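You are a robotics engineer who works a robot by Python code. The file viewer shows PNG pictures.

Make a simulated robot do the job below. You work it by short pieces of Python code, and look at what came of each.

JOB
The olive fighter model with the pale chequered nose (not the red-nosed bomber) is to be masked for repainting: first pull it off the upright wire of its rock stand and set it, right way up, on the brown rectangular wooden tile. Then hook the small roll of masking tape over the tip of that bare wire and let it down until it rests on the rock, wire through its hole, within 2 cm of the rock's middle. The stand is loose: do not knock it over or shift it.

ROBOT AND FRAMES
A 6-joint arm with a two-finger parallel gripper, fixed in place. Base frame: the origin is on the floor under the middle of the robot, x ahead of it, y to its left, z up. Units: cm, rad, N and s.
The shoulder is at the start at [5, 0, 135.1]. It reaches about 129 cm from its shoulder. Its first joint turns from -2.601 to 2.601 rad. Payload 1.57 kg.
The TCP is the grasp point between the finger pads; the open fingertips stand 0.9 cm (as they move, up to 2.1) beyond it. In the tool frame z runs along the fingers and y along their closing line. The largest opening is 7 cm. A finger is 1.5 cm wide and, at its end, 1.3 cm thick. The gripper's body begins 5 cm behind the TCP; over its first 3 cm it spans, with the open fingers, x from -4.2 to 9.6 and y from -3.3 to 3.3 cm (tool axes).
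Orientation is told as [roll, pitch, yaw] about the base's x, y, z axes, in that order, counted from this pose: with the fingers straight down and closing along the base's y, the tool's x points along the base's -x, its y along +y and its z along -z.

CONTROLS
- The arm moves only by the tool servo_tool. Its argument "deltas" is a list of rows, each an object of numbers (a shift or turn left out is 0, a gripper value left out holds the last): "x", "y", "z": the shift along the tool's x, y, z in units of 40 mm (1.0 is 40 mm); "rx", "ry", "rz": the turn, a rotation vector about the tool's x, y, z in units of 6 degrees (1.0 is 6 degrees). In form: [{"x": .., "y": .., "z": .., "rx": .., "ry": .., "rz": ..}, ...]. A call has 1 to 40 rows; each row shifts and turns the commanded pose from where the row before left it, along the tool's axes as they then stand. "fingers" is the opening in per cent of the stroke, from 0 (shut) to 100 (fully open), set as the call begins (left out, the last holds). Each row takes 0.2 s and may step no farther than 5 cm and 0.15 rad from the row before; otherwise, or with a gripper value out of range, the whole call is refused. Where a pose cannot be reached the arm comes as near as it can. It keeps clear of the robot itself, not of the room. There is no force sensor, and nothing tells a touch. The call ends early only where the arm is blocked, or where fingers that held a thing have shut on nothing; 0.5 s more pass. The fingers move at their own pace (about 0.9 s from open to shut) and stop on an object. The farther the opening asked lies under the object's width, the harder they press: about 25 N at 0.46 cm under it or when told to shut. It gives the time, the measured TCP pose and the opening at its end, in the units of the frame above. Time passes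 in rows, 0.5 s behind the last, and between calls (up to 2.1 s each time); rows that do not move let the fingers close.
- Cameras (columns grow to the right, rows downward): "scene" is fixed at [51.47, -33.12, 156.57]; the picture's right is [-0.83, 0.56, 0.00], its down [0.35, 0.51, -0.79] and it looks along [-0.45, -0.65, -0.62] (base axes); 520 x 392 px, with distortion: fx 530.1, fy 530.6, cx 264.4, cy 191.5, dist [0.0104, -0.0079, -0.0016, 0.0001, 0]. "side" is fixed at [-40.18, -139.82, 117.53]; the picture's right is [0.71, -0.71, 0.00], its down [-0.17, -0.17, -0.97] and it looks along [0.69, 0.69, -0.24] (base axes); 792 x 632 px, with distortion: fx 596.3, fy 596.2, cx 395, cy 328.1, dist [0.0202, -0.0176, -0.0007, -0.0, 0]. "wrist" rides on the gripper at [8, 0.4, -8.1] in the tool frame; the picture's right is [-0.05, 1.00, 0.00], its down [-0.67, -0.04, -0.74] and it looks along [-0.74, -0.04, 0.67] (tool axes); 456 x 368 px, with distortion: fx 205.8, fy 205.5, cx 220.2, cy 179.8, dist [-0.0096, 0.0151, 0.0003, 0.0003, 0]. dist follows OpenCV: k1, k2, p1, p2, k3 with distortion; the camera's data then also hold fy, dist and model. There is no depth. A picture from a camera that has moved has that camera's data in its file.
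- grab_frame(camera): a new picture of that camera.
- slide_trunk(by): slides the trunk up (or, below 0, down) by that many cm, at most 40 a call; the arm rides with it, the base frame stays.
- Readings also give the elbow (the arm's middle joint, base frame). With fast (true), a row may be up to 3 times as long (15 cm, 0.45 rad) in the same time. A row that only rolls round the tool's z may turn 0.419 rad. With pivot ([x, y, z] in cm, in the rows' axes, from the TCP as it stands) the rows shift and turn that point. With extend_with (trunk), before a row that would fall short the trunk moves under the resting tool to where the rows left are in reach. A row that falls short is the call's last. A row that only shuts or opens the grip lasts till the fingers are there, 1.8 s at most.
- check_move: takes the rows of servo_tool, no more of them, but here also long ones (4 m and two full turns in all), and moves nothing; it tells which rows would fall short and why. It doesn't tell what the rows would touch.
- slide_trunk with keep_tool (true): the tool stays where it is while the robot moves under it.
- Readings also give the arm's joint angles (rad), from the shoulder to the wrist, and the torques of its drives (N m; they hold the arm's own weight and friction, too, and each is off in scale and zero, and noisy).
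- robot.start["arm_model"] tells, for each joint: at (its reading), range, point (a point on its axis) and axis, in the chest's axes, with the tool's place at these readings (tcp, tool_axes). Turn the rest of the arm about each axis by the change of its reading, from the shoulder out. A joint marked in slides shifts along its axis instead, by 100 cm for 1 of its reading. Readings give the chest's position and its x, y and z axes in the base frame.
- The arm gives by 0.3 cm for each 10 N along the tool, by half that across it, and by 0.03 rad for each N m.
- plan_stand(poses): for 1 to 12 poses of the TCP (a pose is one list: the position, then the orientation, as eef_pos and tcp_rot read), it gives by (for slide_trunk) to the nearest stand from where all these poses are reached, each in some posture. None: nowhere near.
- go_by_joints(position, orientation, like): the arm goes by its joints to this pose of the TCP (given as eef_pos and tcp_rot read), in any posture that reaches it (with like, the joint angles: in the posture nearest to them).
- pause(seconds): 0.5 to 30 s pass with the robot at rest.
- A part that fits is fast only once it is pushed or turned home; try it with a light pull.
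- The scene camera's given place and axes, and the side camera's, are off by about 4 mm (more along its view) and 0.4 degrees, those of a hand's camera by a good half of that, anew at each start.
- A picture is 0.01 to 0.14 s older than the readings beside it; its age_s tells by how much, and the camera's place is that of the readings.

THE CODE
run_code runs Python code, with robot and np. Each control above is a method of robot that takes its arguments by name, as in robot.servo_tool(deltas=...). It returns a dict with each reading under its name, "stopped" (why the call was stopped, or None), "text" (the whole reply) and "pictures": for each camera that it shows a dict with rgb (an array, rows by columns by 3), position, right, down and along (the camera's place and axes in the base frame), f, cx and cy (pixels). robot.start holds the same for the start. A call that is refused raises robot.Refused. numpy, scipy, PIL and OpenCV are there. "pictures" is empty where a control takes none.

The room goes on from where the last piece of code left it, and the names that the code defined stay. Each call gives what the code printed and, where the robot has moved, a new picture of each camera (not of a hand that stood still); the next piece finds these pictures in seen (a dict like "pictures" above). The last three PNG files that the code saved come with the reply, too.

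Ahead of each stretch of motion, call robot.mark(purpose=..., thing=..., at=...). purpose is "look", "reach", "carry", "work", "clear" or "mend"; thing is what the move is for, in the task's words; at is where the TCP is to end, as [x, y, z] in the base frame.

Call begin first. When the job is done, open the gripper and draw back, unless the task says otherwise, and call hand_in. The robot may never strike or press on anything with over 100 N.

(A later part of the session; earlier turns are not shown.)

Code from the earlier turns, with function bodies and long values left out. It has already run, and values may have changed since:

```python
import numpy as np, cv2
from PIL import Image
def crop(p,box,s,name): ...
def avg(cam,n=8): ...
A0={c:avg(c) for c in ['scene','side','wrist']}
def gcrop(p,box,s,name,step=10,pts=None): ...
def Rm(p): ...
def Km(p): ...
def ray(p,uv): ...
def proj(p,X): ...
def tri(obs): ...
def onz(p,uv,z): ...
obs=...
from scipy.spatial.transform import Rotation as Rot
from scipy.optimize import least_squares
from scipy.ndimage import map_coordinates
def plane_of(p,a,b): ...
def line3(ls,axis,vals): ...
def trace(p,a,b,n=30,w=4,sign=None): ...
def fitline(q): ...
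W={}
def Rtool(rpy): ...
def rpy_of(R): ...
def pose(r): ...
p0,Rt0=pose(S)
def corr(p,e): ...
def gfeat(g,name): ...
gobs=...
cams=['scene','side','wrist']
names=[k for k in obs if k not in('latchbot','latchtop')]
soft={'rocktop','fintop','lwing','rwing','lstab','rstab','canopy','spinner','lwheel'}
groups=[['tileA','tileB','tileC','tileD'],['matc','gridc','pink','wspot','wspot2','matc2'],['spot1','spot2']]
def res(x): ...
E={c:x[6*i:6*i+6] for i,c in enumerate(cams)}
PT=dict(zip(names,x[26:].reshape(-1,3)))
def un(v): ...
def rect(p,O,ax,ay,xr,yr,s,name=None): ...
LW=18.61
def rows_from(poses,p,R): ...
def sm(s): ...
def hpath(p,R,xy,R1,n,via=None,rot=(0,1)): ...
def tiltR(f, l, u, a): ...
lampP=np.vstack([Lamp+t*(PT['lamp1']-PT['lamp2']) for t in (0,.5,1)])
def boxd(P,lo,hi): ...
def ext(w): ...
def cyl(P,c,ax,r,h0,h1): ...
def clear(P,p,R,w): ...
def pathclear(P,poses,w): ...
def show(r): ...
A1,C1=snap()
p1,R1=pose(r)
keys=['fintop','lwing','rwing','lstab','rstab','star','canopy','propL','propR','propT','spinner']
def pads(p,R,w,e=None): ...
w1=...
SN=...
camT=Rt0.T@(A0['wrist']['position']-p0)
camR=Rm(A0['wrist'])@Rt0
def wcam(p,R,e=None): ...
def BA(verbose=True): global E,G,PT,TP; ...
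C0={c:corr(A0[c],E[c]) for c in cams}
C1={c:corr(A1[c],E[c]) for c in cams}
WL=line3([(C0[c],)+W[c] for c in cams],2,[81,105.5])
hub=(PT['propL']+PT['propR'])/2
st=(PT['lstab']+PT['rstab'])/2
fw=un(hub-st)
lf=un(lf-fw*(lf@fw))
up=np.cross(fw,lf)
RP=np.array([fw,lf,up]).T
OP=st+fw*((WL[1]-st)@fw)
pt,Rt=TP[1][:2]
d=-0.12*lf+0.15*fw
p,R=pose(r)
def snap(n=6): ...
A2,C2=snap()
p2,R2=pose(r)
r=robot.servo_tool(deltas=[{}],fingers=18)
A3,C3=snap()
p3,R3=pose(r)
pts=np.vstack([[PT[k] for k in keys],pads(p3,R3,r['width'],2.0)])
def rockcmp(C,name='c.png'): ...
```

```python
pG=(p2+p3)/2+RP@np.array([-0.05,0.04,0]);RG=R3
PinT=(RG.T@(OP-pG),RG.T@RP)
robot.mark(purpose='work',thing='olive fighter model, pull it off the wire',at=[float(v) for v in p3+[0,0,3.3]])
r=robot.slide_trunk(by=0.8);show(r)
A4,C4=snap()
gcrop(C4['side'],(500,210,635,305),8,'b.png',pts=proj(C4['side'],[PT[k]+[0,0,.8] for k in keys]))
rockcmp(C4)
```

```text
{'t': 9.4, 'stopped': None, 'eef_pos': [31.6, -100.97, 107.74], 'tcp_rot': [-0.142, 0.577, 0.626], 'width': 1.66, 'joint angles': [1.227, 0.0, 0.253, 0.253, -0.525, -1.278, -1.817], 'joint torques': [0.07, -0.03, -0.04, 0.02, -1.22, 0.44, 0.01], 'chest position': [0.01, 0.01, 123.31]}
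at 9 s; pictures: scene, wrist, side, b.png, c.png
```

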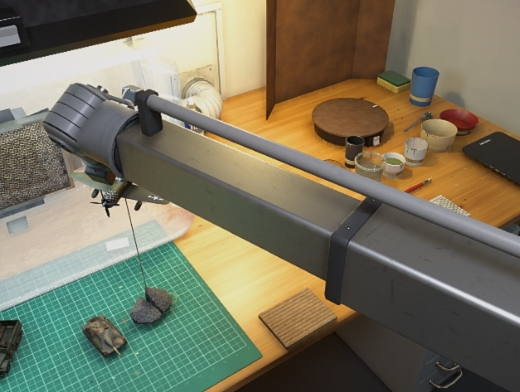

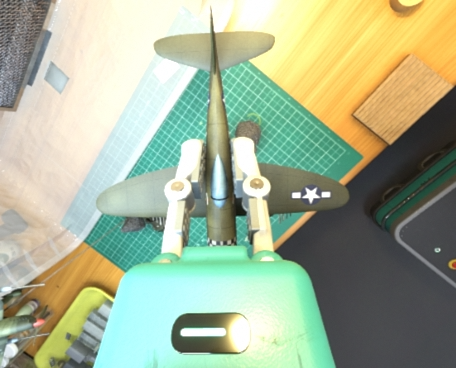

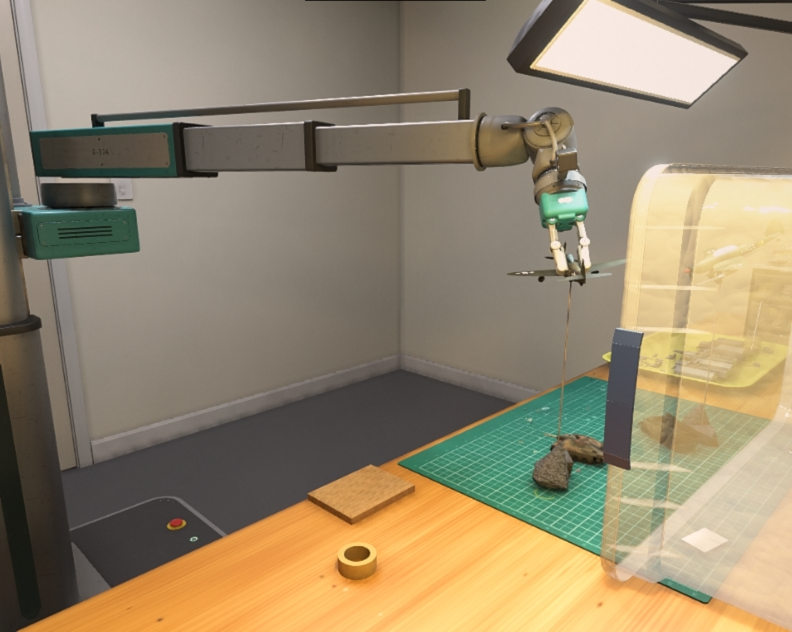

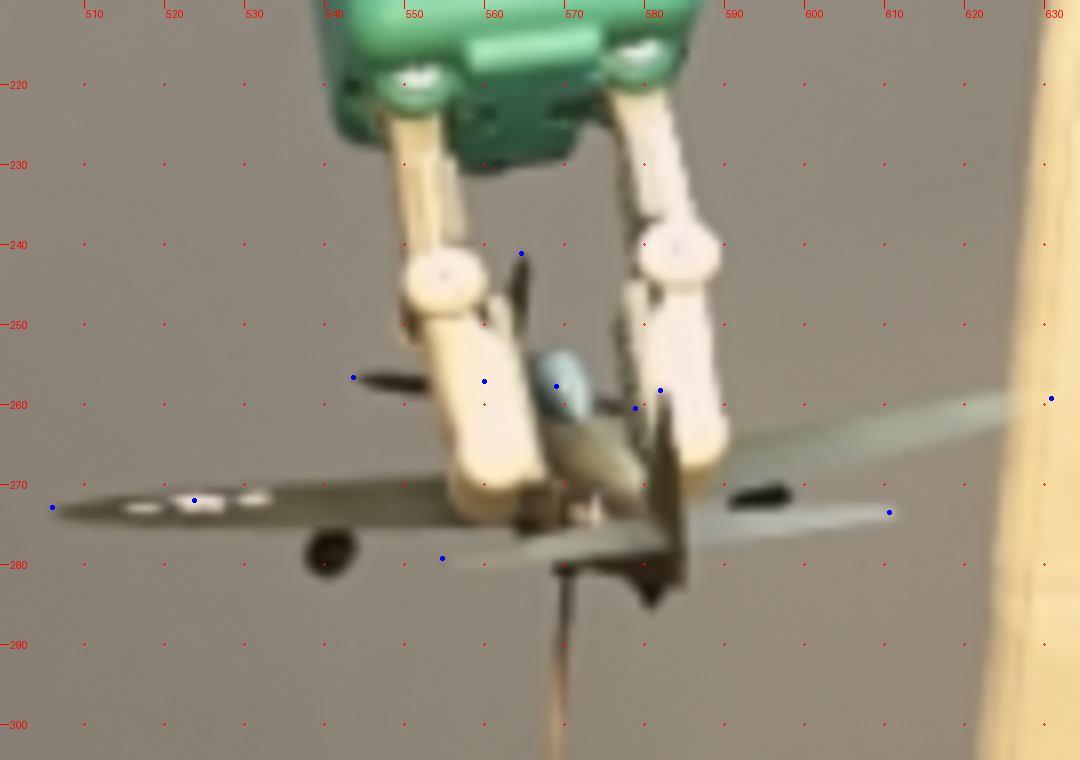

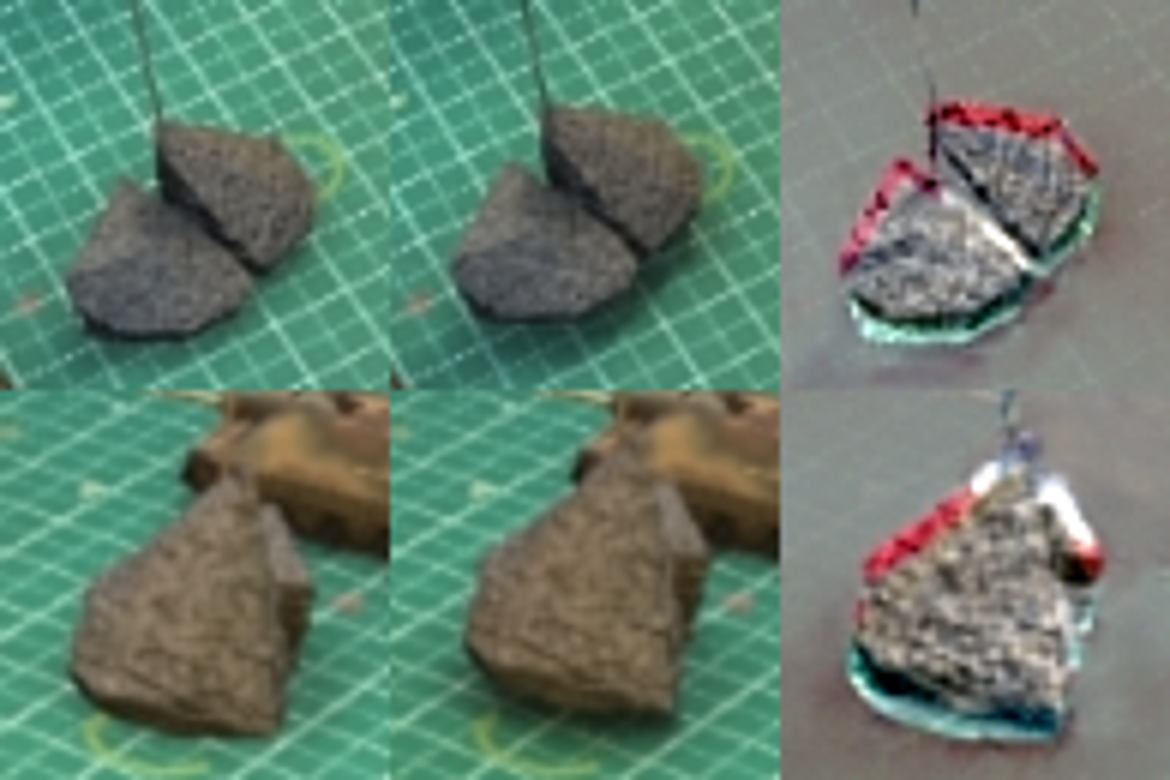

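```python
def shift(a,b,poly,init=(0,0)):
    m=np.zeros(a.shape[:2],np.uint8);cv2.fillPoly(m,[np.array(poly,np.int32)],1);ys,xs=np.nonzero(m)
    ga=cv2.GaussianBlur(a.astype(float),(0,0),.7);gb=cv2.GaussianBlur(b.astype(float),(0,0),.7);va=ga[ys,xs];va=(va-va.mean(0))/va.std(0)
    def f(d):
        vb=np.array([map_coordinates(gb[...,c],[ys+d[1],xs+d[0]],order=1) for c in range(3)]).T
        return ((vb-vb.mean(0))/vb.std(0)-va).ravel()
    best=min(((np.mean(f((dx+init[0],dy+init[1]))**2),dx+init[0],dy+init[1]) for dx in range(-3,4) for dy in range(-8,9)))
    s=least_squares(f,np.array(best[1:])+.1,diff_step=None);return s.x,np.mean(s.fun**2)
rockpoly={'scene':[(147,291),(165,294),(171,303),(162,314),(159,319),(149,325),(135,324),(132,316),(140,301),(147,303)],'side':[(556,452),(561,452),(569,468),(564,490),(548,490),(533,482),(535,468)]}
planepoly={'side':[(510,272),(538,272),(546,282),(546,290),(510,290)],'scene':[(88,198),(112,198),(121,206),(112,222),(100,222),(88,210)]}
def move3(C,polys,X,ref=A0):
    o=[]
    for c in polys:
        d,e=shift(ref[c]['rgb'],C[c]['rgb'],polys[c]);print('  ',c,d.round(2),round(e,3));o.append((C0[c],proj(C0[c],X)[0]+d))
    Y,rr=tri(o);return (Y-X).round(3),rr
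RC=np.array([32,-99,78.])
print('rock',move3(C4,rockpoly,RC));print('plane',move3(C4,planepoly,OP+2*fw))
A5,C5=snap(10)
print('rock later',move3(C5,rockpoly,RC))
T=[robot.grab_frame(camera='wrist') for i in range(20)];print(T[0].keys(),T[0]['text'])
ims=[C[ 'side']['rgb'][y:y+50,545:595] for C,y in ((A0,265),(C3,265),(C5,259))]
Image.fromarray(np.hstack(ims)).resize((150*8,50*8),Image.BICUBIC).save('a.png')
rect(C1['wrist'],np.array([32.26,-100.47,76.5]),np.array([1.,0,0]),np.array([0,1.,0]),(-8,8),(-6,9),50,'b.png')
rect(C0['scene'],np.array([32.26,-100.47,76.0]),np.array([1.,0,0]),np.array([0,1.,0]),(-8,8),(-6,9),50,'c.png')
```

```text
scene [-0.63 -2.98] 0.063
   side [ 0.85 -4.84] 0.08
rock (array([-0.007, -0.075,  0.787]), [0.02, 0.02])
   side [ 0.83 -5.91] 0.372
   scene [-1.09 -4.39] 0.05
plane (array([ 0.002, -0.061,  0.816]), [0.0, 0.0])
   scene [-0.62 -2.98] 0.063
   side [ 0.85 -4.84] 0.08
rock later (array([-0.007, -0.075,  0.786]), [0.02, 0.02])
dict_keys(['stopped', 'text', 'taken', 'pictures']) taken
at 9 s; pictures: a.png, b.png, c.png
```

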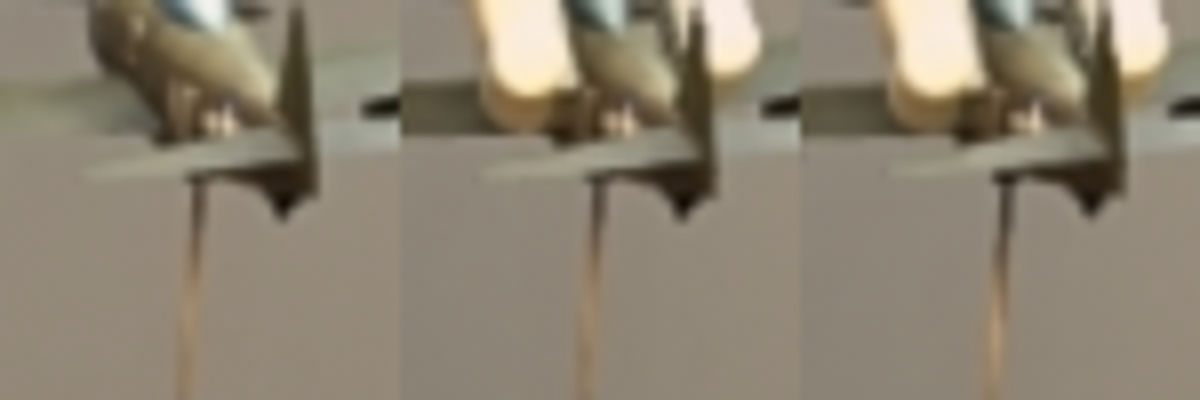

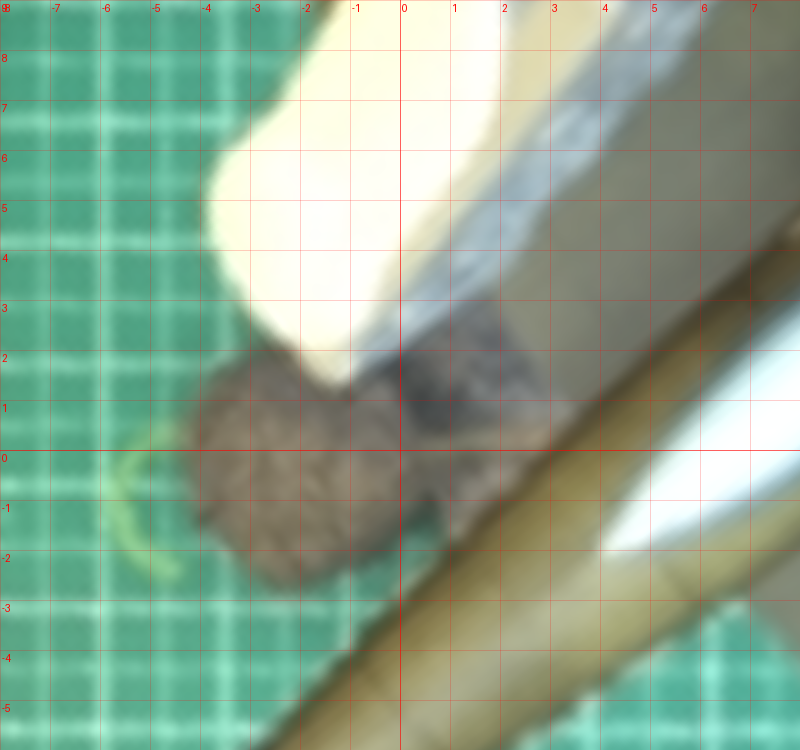

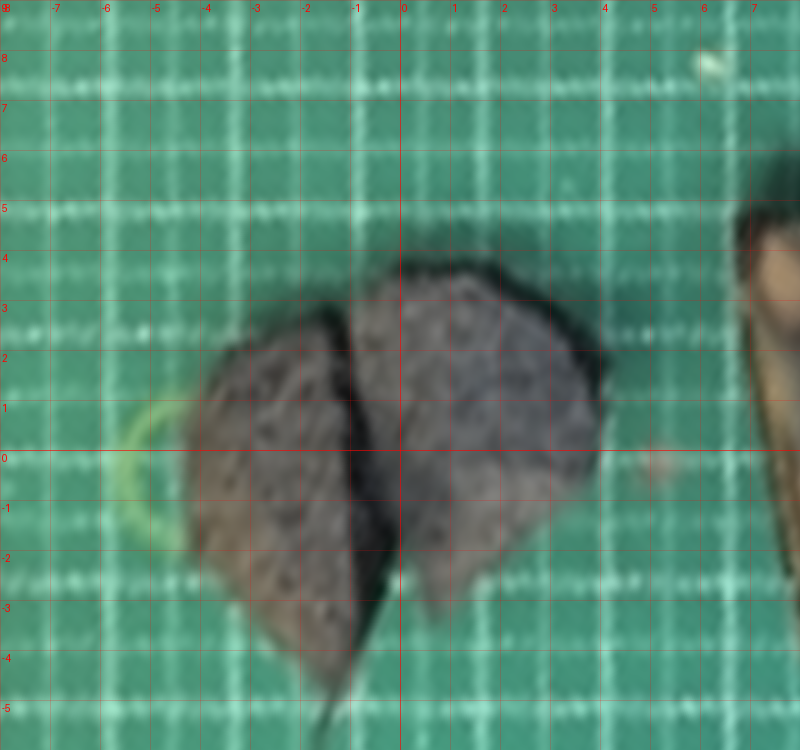

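```python
wd=un(WL[1]-WL[0]);sock=WL[0]+wd*(104.9-81)/wd[2]
sockT=RG.T@(sock-pG);wdT=RG.T@wd
robot.mark(purpose='mend',thing='rock stand, set it back down',at=[float(v) for v in p3])
r=robot.slide_trunk(by=-0.79);show(r)
A6,C6=snap();print('rock',move3(C6,rockpoly,RC));print('plane',move3(C6,planepoly,OP+2*fw))
def about(p,R,piv,rv):
    Q=Rot.from_rotvec(rv).as_matrix();q=piv+Q@(p-piv);Rn=Q@R
    q[2]=(p-LW*R[:,2])[2]+LW*Rn[2,2];return q,Rn
p,R=pose(r)
path=[about(p,R,p+R@sockT,R@wdT*np.radians(12)*sm(i/6)) for i in range(1,7)]
print(pathclear(lampP,path,1.7))
robot.mark(purpose='work',thing='olive fighter model, twist it loose on the wire',at=[float(v) for v in path[-1][0]])
r=robot.servo_tool(deltas=rows_from(path,p,R));show(r)
A7,C7=snap();print('rock',move3(C7,rockpoly,RC))
rockcmp(C7)
gcrop(C7['side'],(500,210,635,305),8,'b.png')
```

```text
{'t': 10.1, 'stopped': None, 'eef_pos': [31.7, -100.99, 106.97], 'tcp_rot': [-0.145, 0.579, 0.626], 'width': 1.66, 'joint angles': [1.227, 0.0, 0.253, 0.253, -0.525, -1.278, -1.815], 'joint torques': [-0.23, -0.02, -0.12, -0.11, -0.97, 0.43, -0.05], 'chest position': [0.05, 0.04, 122.46]}
   scene [-0.1  -0.11] 0.052
   side [ 0.38 -0.03] 0.071
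rock (array([ 0.009, -0.042,  0.009]), [0.01, 0.01])
   side [ 0.1  -0.41] 0.453
   scene [-0.21 -0.22] 0.053
plane (array([0.022, 0.001, 0.053]), [0.0, 0.0])
{'fing': 18.54, 'body': 9.84, 'cam': 7.36, 'wrist': 4.08, 'arm': 8.87}
{'t': 11.6, 'stopped': None, 'eef_pos': [31.83, -101.18, 106.96], 'tcp_rot': [-0.145, 0.576, 0.836], 'width': 1.66, 'joint angles': [1.239, 0.0, 0.246, 0.246, -0.45, -1.175, -2.026], 'joint torques': [0.26, -0.02, -0.49, -0.38, -0.73, 0.52, -0.1], 'chest position': [0.05, 0.03, 122.48]}
   scene [ 0.48 -0.66] 0.382
   side [2.48 1.17] 0.469
rock (array([-0.099, -0.321, -0.097]), [0.14, 0.14])
at 12 s; pictures: scene, wrist, side, c.png, b.png
```

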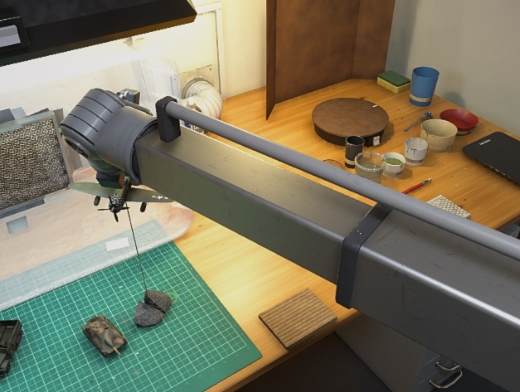

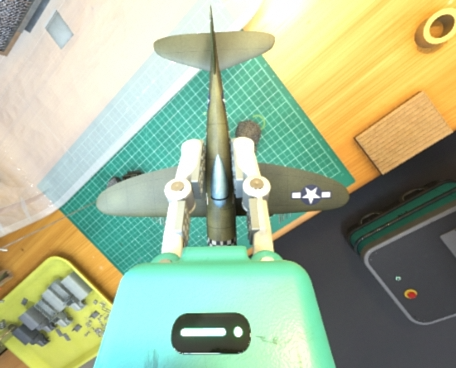

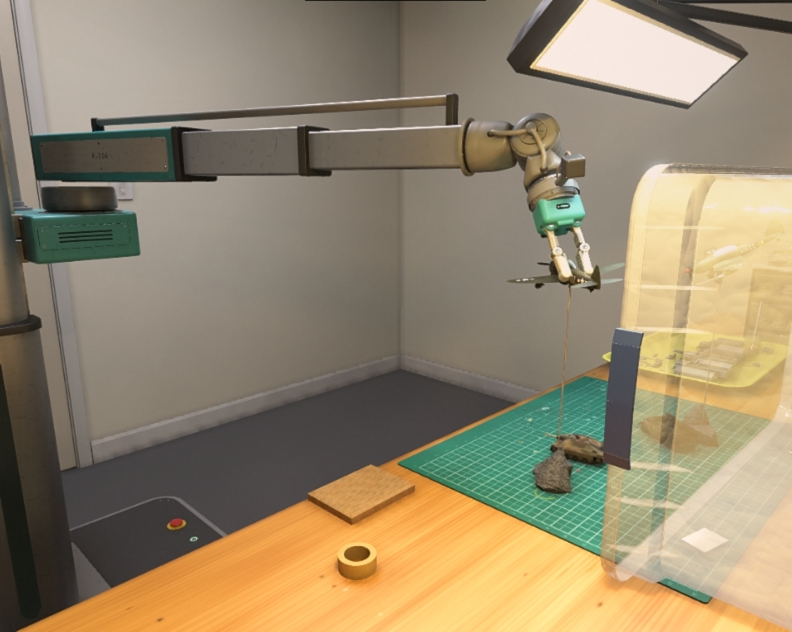

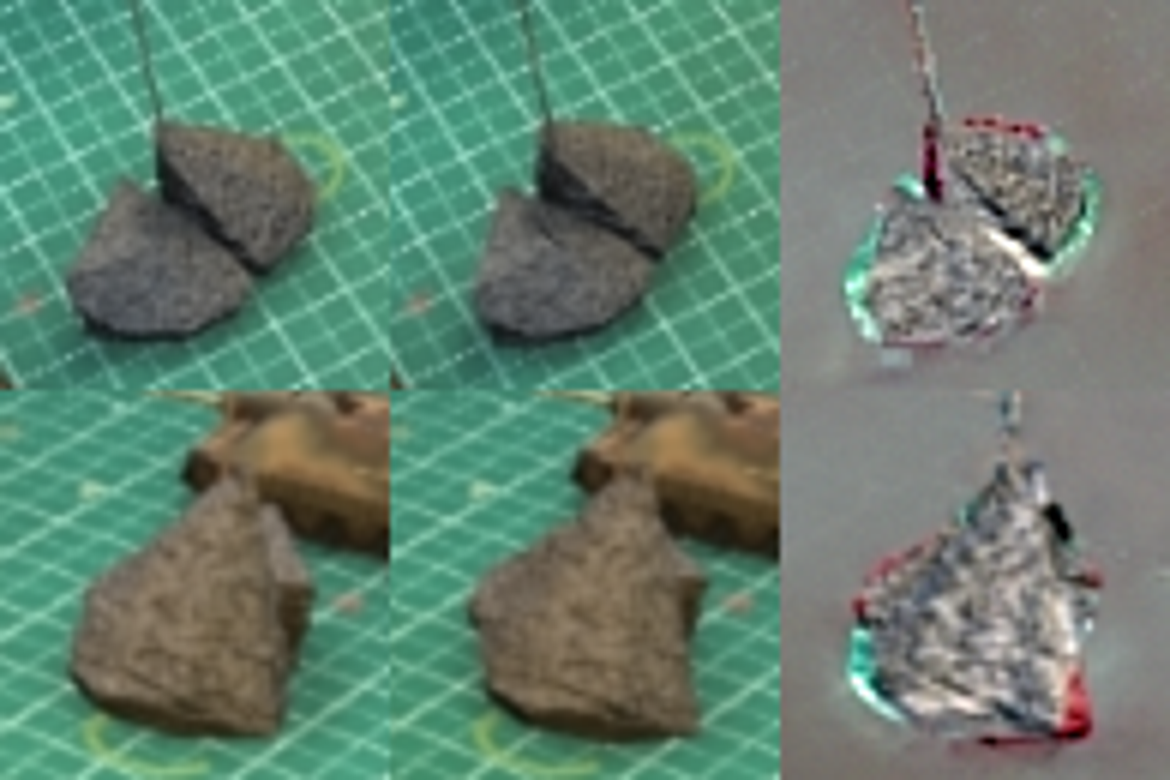

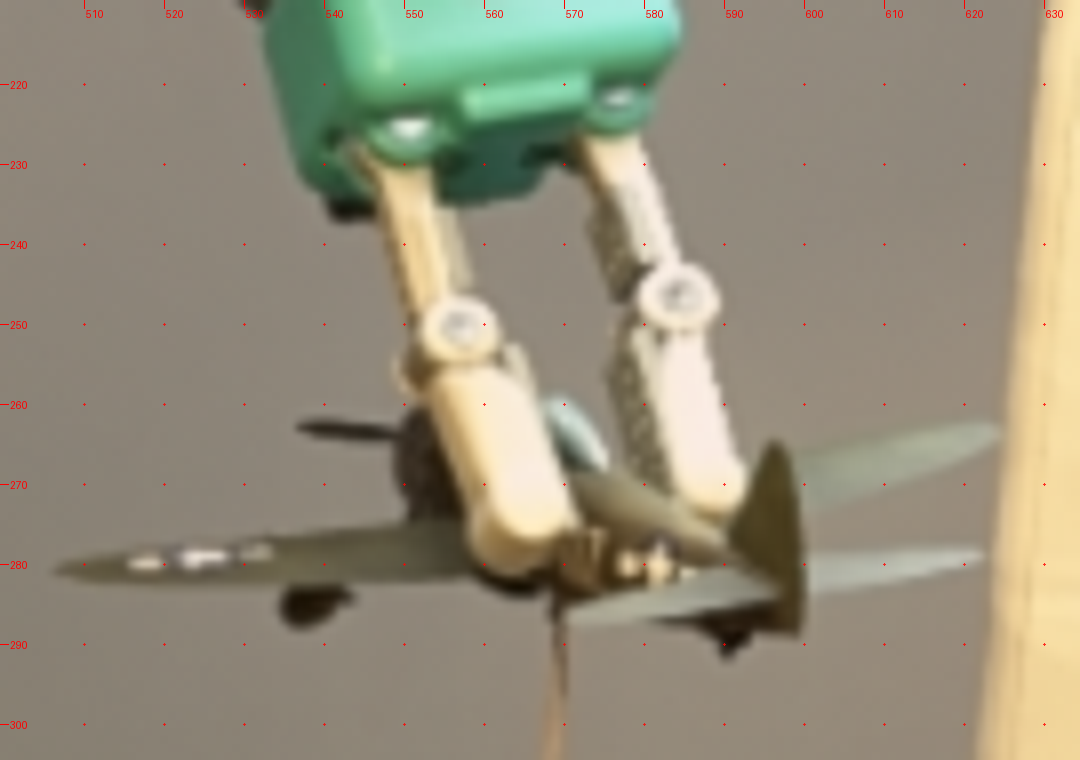

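```python
robot.mark(purpose='mend',thing='rock stand, seat it and turn it back',at=[float(v) for v in p3])
r=robot.slide_trunk(by=-0.15);show(r)
A8,C8=snap();print('rock',move3(C8,rockpoly,RC,ref=A7))
p,R=pose(r)
path=[about(p,R,p+R@sockT,R@wdT*np.radians(-12)*sm(i/6)) for i in range(1,7)]
r=robot.servo_tool(deltas=rows_from(path,p,R));show(r)
A9,C9=snap();print('rock',move3(C9,rockpoly,RC));print('plane',move3(C9,planepoly,OP+2*fw))
wp={'tail':[(150,28),(278,25),(278,62),(215,80),(150,62)],'star':[(290,180),(335,180),(335,207),(290,207)],'canopy':[(210,150),(226,150),(229,210),(209,210)]}
for k in ('star','canopy'): print(k,[shift(A3['wrist']['rgb'],a['wrist']['rgb'],wp[k])[0].round(2) for a in (A4,A6,A7,A8,A9)])
rockcmp(C9)
gcrop(C9['side'],(500,210,635,305),8,'b.png',pts=proj(C4['side'],[PT[k] for k in keys]))
```

```text
{'t': 12.4, 'stopped': None, 'eef_pos': [31.82, -101.03, 106.98], 'tcp_rot': [-0.147, 0.578, 0.835], 'width': 1.66, 'joint angles': [1.241, 0.0, 0.246, 0.246, -0.452, -1.173, -2.025], 'joint torques': [0.43, -0.02, -1.27, -0.99, 0.05, -0.23, -0.09], 'chest position': [-0.06, 0.09, 122.39]}
   scene [ 0.04 -0.02] 0.006
   side [-0.03  0.03] 0.007
rock (array([-0.013, -0.003, -0.002]), [0.0, 0.0])
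{'t': 13.8, 'stopped': None, 'eef_pos': [31.59, -100.95, 107.06], 'tcp_rot': [-0.151, 0.577, 0.628], 'width': 1.66, 'joint angles': [1.229, 0.0, 0.253, 0.253, -0.522, -1.269, -1.82], 'joint torques': [-0.47, -0.01, 0.09, 0.14, -0.17, 0.09, 0.11], 'chest position': [-0.07, 0.07, 122.38]}
   scene [ 0.99 -0.12] 0.06
   side [-0.43  0.24] 0.079
rock (array([-0.152,  0.025, -0.011]), [0.04, 0.04])
   side [-1.   -0.15] 0.453
   scene [ 1.57 -0.26] 0.074
plane (array([-0.214,  0.058,  0.019]), [0.03, 0.03])
star [array([-0.01, -0.01]), array([0., 0.]), array([-0.01,  0.01]), array([-0.01,  0.06]), array([ 1.07, -1.07])]
canopy [array([0.  , 0.02]), array([0.  , 0.02]), array([0.1, 0. ]), array([ 0.1 , -0.02]), array([0.05, 0.02])]
at 14 s; pictures: scene, wrist, side, c.png, b.png
```

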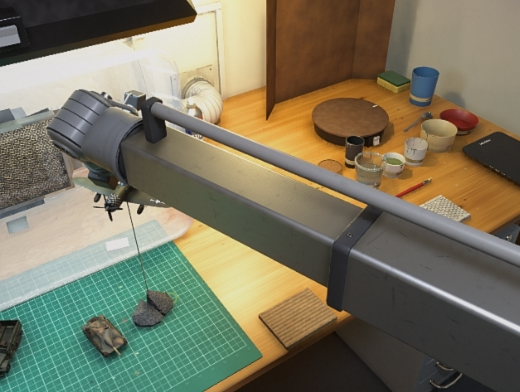

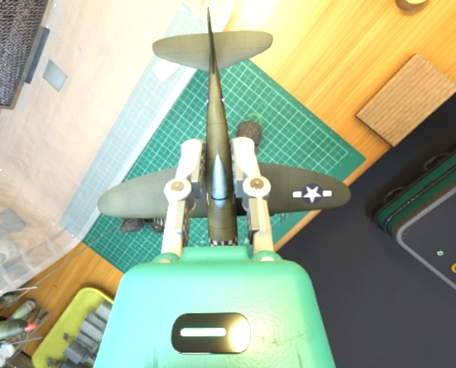

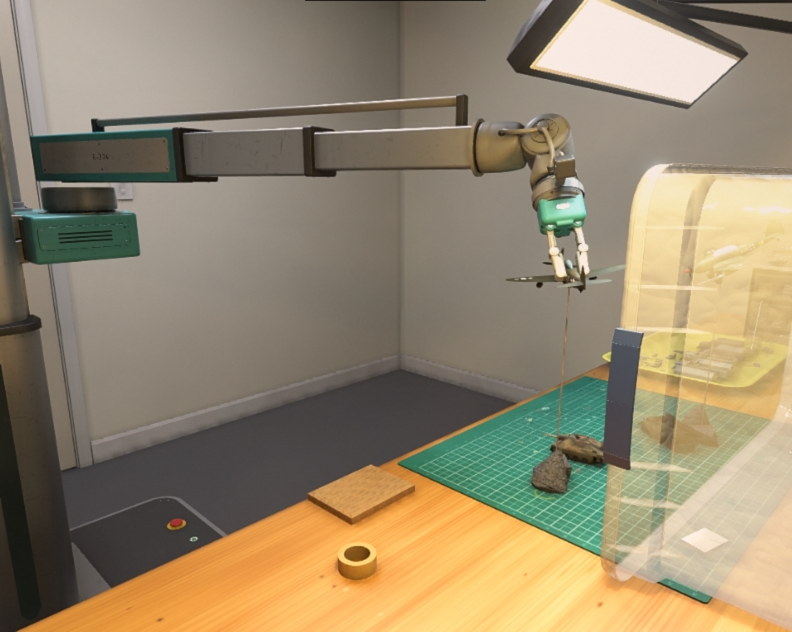

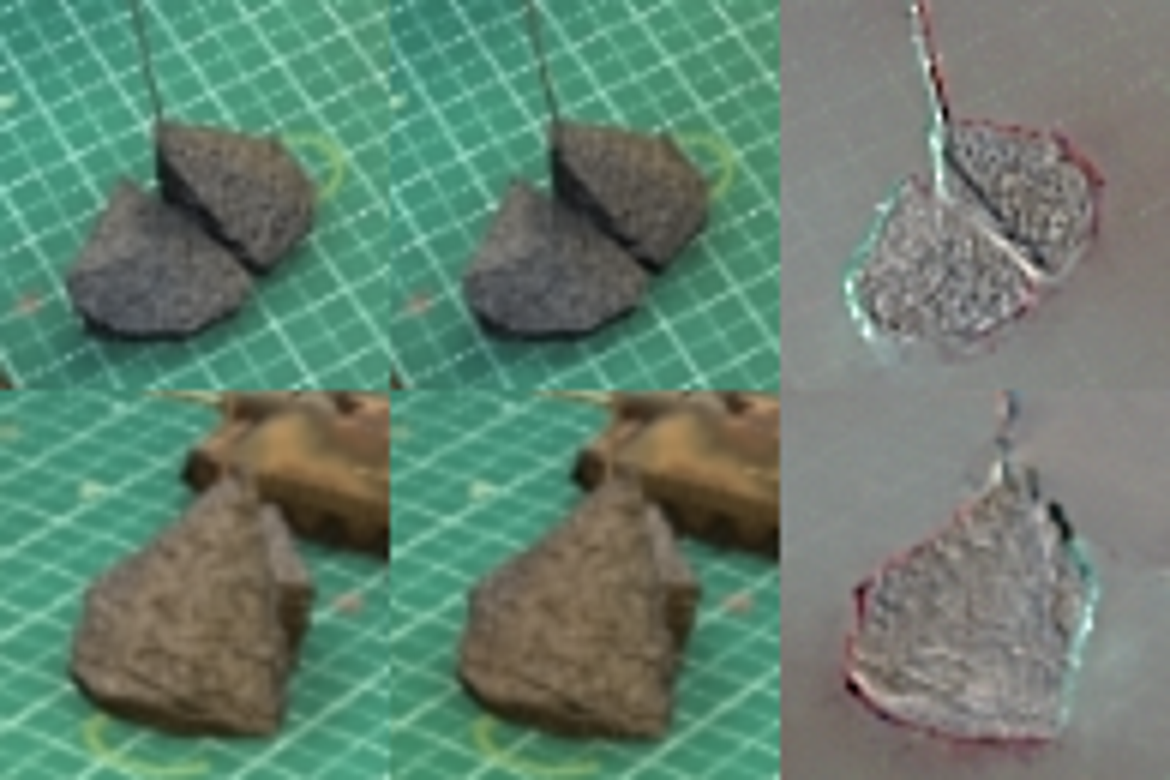

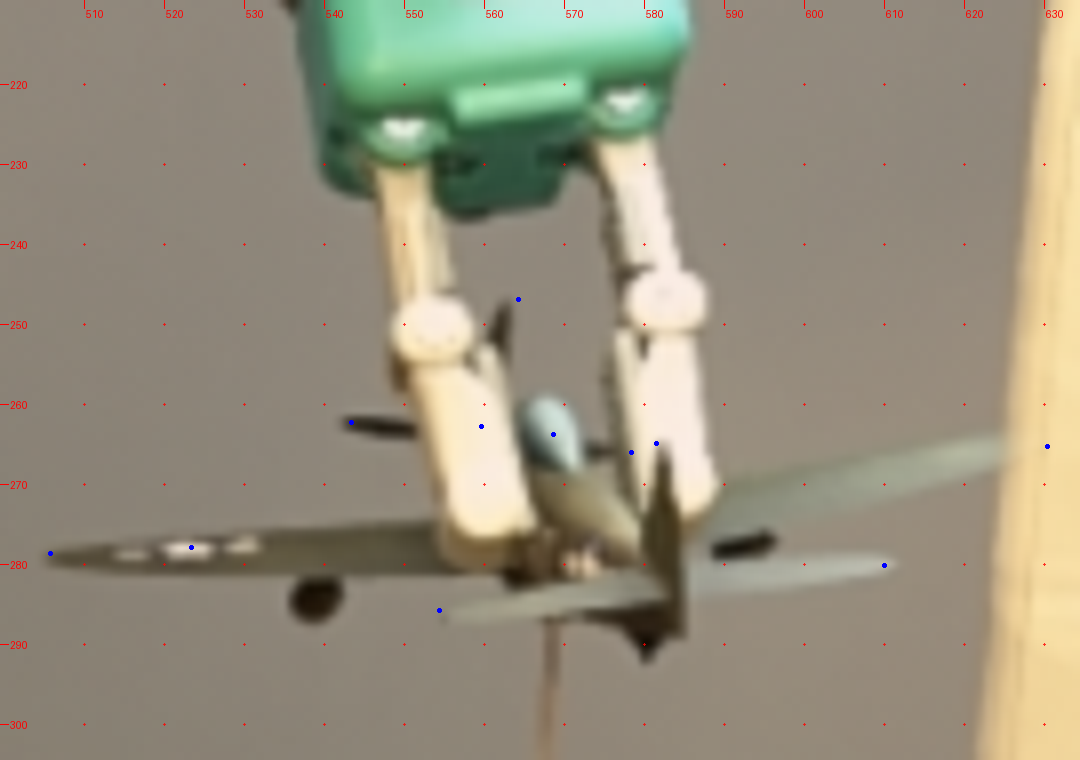

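```python
robot.mark(purpose='work',thing='olive fighter model, pull it off the wire',at=[float(v) for v in p3+[0,0,1]])
r=robot.slide_trunk(by=1.15);show(r);print(r['text'])
A10,C10=snap();print('rock',move3(C10,rockpoly,RC));print('plane',move3(C10,planepoly,OP+2*fw))
rockcmp(C10)
```

```text
{'t': 14.4, 'stopped': None, 'eef_pos': [31.67, -100.84, 107.99], 'tcp_rot': [-0.154, 0.581, 0.625], 'width': 1.66, 'joint angles': [1.227, 0.0, 0.251, 0.251, -0.524, -1.269, -1.815], 'joint torques': [0.3, -0.02, 0.23, 0.13, -1.18, 0.55, 0.0], 'chest position': [0.04, 0.05, 123.53]}
t: 14.4
eef_pos: [31.67, -100.84, 107.99]
tcp_rot: [-0.154, 0.581, 0.625]
width: 1.66
joint angles: [1.227, 0.0, 0.251, 0.251, -0.524, -1.269, -1.815]
joint torques: [0.3, -0.02, 0.23, 0.13, -1.18, 0.55, 0.0]
elbow: [34.66, -83.71, 123.24]
trunk travel left (down, up): [-72.9, 24.1]
chest position: [0.04, 0.05, 123.53]
chest axes: [[1.0, 0.0, 0.0], [0.0, 1.0, 0.0], [0.0, 0.0, 1.0]]
   scene [-0.12 -3.82] 0.058
   side [ 0.63 -5.75] 0.082
rock (array([-0.117, -0.075,  0.962]), [0.04, 0.04])
   side [ 0.   -7.31] 0.426
   scene [-0.17 -5.23] 0.06
plane (array([-0.126,  0.026,  0.997]), [0.02, 0.02])
at 15 s; pictures: scene, wrist, side, c.png
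```

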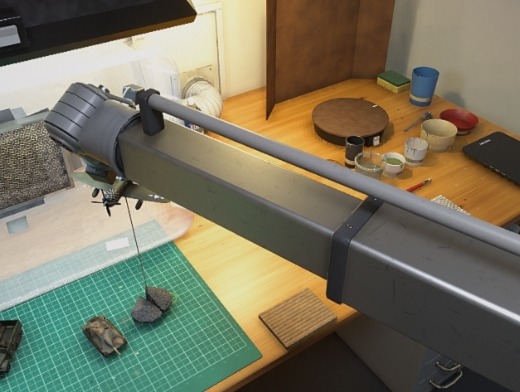

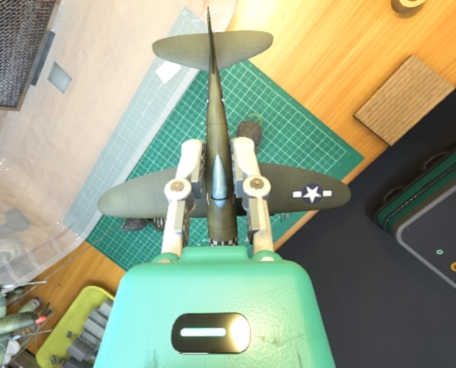

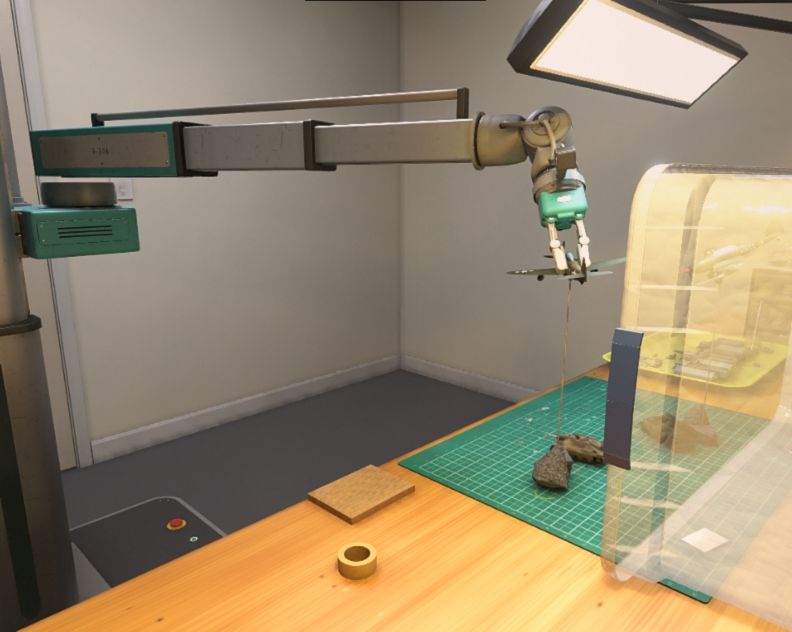

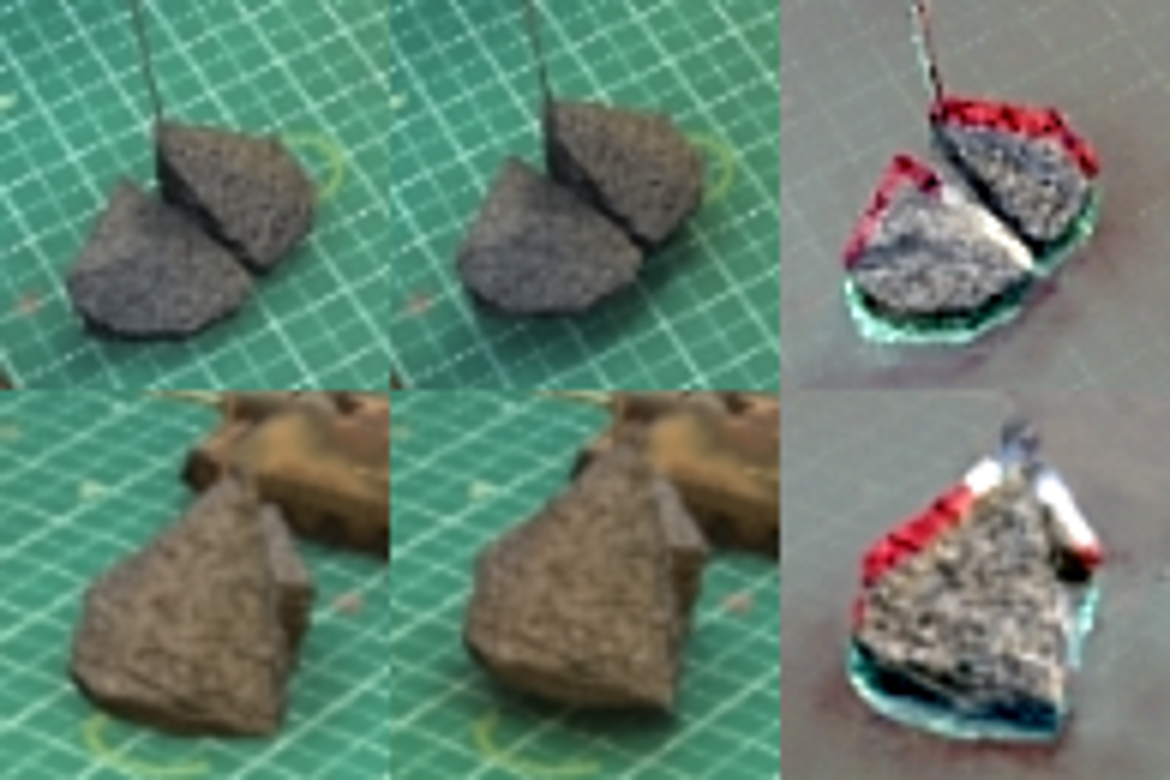

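```python
r=robot.pause(seconds=2);show(r)
A11,C11=snap();print('rock',move3(C11,rockpoly,RC,ref=A10))
```

```text
{'t': 16.6, 'stopped': None, 'eef_pos': [31.61, -100.85, 108.01], 'tcp_rot': [-0.154, 0.581, 0.625], 'width': 1.66, 'joint angles': [1.227, 0.0, 0.251, 0.251, -0.524, -1.269, -1.815], 'joint torques': [-0.01, -0.02, -0.32, 0.13, -1.09, 0.43, -0.01], 'chest position': [0.05, 0.02, 123.48]}
   scene [ 0.08 -0.11] 0.015
   side [-0.01 -0.04] 0.003
rock (array([-0.023, -0.006,  0.014]), [0.0, 0.0])
at 17 s; pictures: scene, wrist, side
```

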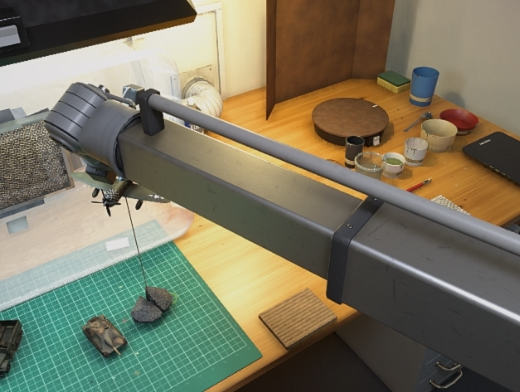

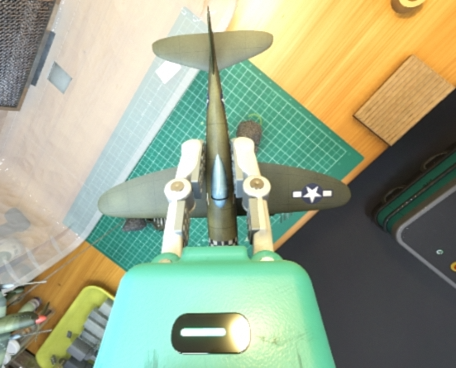

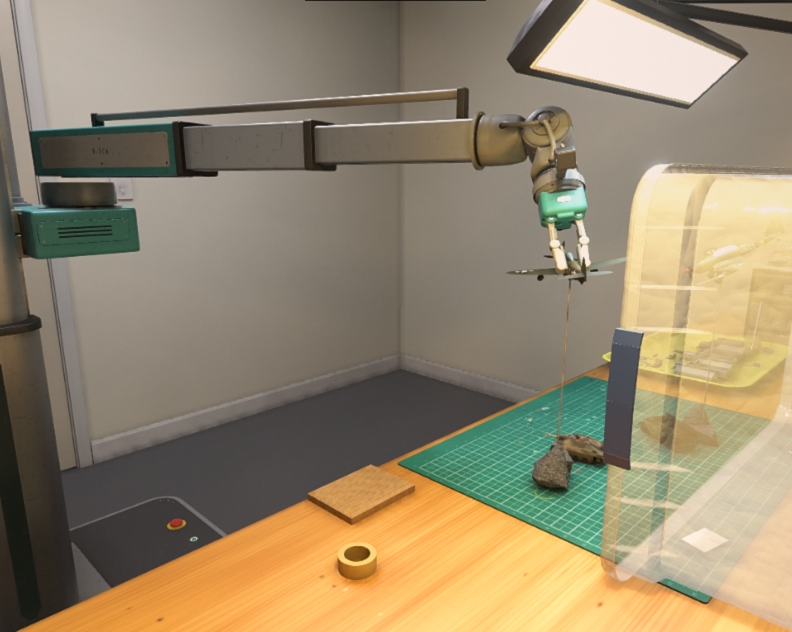

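```python
robot.mark(purpose='work',thing='olive fighter model, wiggle it loose on the wire',at=[float(v) for v in p3+[0,0,.3]])
r=robot.slide_trunk(by=-0.68);show(r)
p,R=pose(r)
fh=un([fw[0],fw[1],0]);lh=np.cross([0,0,1.],fh)
home=np.array([0.13,0.07,0])
seq=[(0,.4),(.5,0),(0,-.6),(-.6,0),(0,1.0),(0,-1.2),(0,1.2),(0,-.8),(0,0),(0,0)]
path=[(p+home+a*fh+b*lh,R) for a,b in seq]
r=robot.servo_tool(deltas=rows_from(path,p,R));show(r)
A12,C12=snap();print('rock',move3(C12,rockpoly,RC));print('plane',move3(C12,planepoly,OP+2*fw))
for k in ('star','canopy'): print(k,[shift(A3['wrist']['rgb'],a['wrist']['rgb'],wp[k])[0].round(2) for a in (A11,A12)])
rockcmp(C12)
```

```text
{'t': 17.2, 'stopped': None, 'eef_pos': [31.52, -101.0, 107.25], 'tcp_rot': [-0.153, 0.579, 0.625], 'width': 1.66, 'joint angles': [1.229, 0.0, 0.253, 0.253, -0.522, -1.269, -1.817], 'joint torques': [0.02, -0.02, 0.01, 0.03, -1.22, 0.45, 0.02], 'chest position': [-0.01, -0.01, 122.79]}
{'t': 19.6, 'stopped': None, 'eef_pos': [31.71, -100.85, 107.37], 'tcp_rot': [-0.143, 0.577, 0.619], 'width': 1.66, 'joint angles': [1.225, 0.0, 0.253, 0.253, -0.527, -1.281, -1.812], 'joint torques': [-0.16, -0.01, -0.01, -0.04, -1.09, 0.42, -0.02], 'chest position': [-0.03, 0.01, 122.82]}
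   scene [ 0.88 -1.19] 0.055
   side [-0.85 -2.33] 0.097
rock (array([-0.152,  0.109,  0.371]), [0.03, 0.03])
   side [ 0.08 -3.31] 0.426
   scene [-0.51 -1.77] 0.074
plane (array([0.047, 0.068, 0.429]), [0.02, 0.02])
star [array([ 1.06, -1.12]), array([ 1.05, -1.14])]
canopy [array([0.05, 0.05]), array([0.06, 0.1 ])]
at 20 s; pictures: scene, wrist, side, c.png
```

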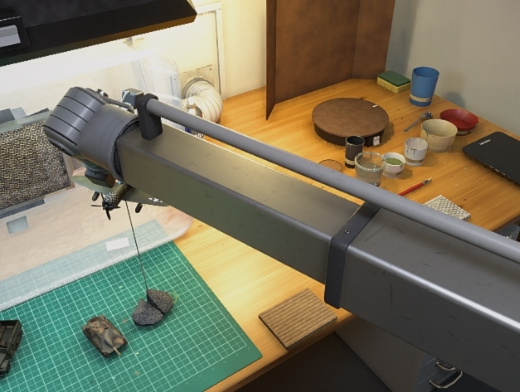

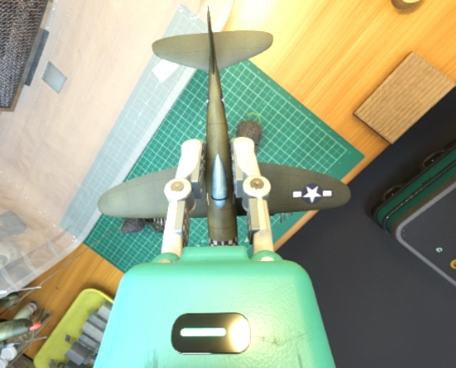

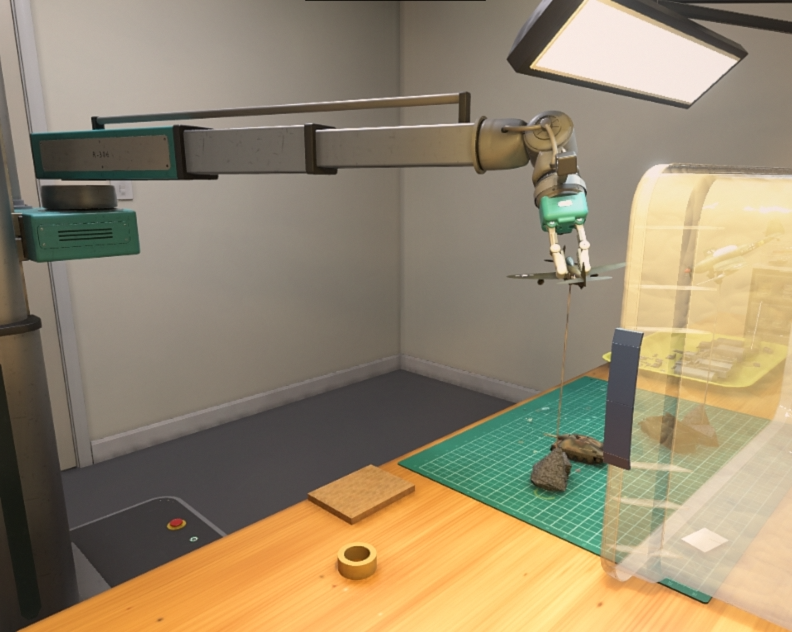

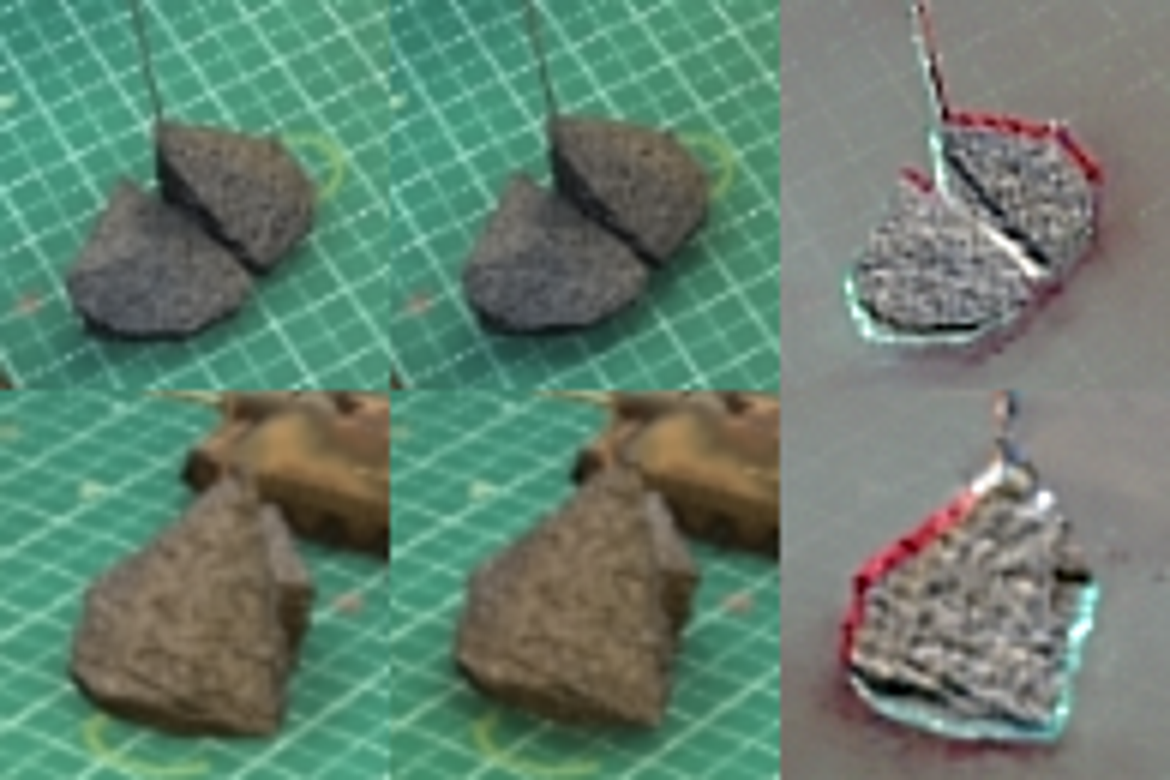

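```python
def rel(Aa,Ab,y0):
    a=Aa['side']['rgb'];b=Ab['side']['rgb']
    rk=shift(a,b,[(x,y+y0*0.82) for x,y in rockpoly['side']])[0]
    l=shift(a,b,[(533,272+y0),(547,272+y0),(547,290+y0),(533,290+y0)])[0]
    rr=shift(a,b,[(590,264+y0),(604,264+y0),(604,279+y0),(590,279+y0)])[0]
    s1=(proj(C0['side'],RC+[0,0,1])-proj(C0['side'],RC))[0,1];s2=(proj(C0['side'],OP+[0,0,1])-proj(C0['side'],OP))[0,1]
    return rk.round(2),l.round(2),rr.round(2),round(rk[1]/s1,3),round((l[1]+rr[1])/2/s2,3)
for n,a in [('A4',A4),('A6',A6),('A9',A9),('A10',A10),('A11',A11),('A12',A12)]: print(n,rel(A3,a,0))
ims=[a['side']['rgb'][y:y+40,550:595] for a,y in ((A3,270),(A7,270),(A12,267))]
Image.fromarray(np.hstack(ims)).resize((135*9,40*9),Image.LANCZOS).save('a.png')
print(robot.check_move(deltas=[{'x':0.57*.25,'z':-0.82*.25}])['text'])
print(robot.check_move(deltas=[{'x':0.57*.5,'z':-0.82*.5}])['text'])
print(robot.check_move(deltas=[{'x':0.57,'z':-0.82}])['text'])
```

```text
A4 (array([ 0.79, -4.85]), array([ 0.84, -5.62]), array([ 1.09, -5.98]), np.float64(0.768), np.float64(0.779))
A6 (array([ 0.28, -0.03]), array([ 0.36, -0.09]), array([ 0.43, -0.23]), np.float64(0.004), np.float64(0.021))
A9 (array([-0.55,  0.21]), array([-0.92,  0.16]), array([-0.78,  0.09]), np.float64(-0.033), np.float64(-0.017))
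A10 (array([ 0.56, -5.78]), array([ 0.04, -6.8 ]), array([ 0.59, -7.7 ]), np.float64(0.915), np.float64(0.973))
A11 (array([ 0.55, -5.81]), array([-0.04, -6.88]), array([ 0.46, -7.81]), np.float64(0.921), np.float64(0.986))
A12 (array([-0.98, -2.35]), array([ 0.24, -2.71]), array([ 0.52, -2.8 ]), np.float64(0.372), np.float64(0.369))
would fall short: row 1 (row 1: the arm can't take that pose from this posture; short by 1.1 cm and 0.0 rad; no clear posture reaches the last pose from here; it does with the tool turned by [-0.175, -0.122, 0.14] rad about the base axes; with extend_with the robot looks for a place from which the rows are in reach)
would fall short: row 1 (row 1: the arm can't take that pose from this posture; short by 2.1 cm and 0.0 rad; no clear posture reaches the last pose from here; it does with the tool turned by [0.0, 0.227, -0.122] rad about the base axes; with extend_with the robot looks for a place from which the rows are in reach)
would fall short: row 1 (row 1: the arm can't take that pose from this posture; short by 4.1 cm and 0.0 rad; no clear posture reaches the last pose from here; with extend_with the robot looks for a place from which the rows are in reach)
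at 20 s; pictures: scene, wrist, side, a.png
```

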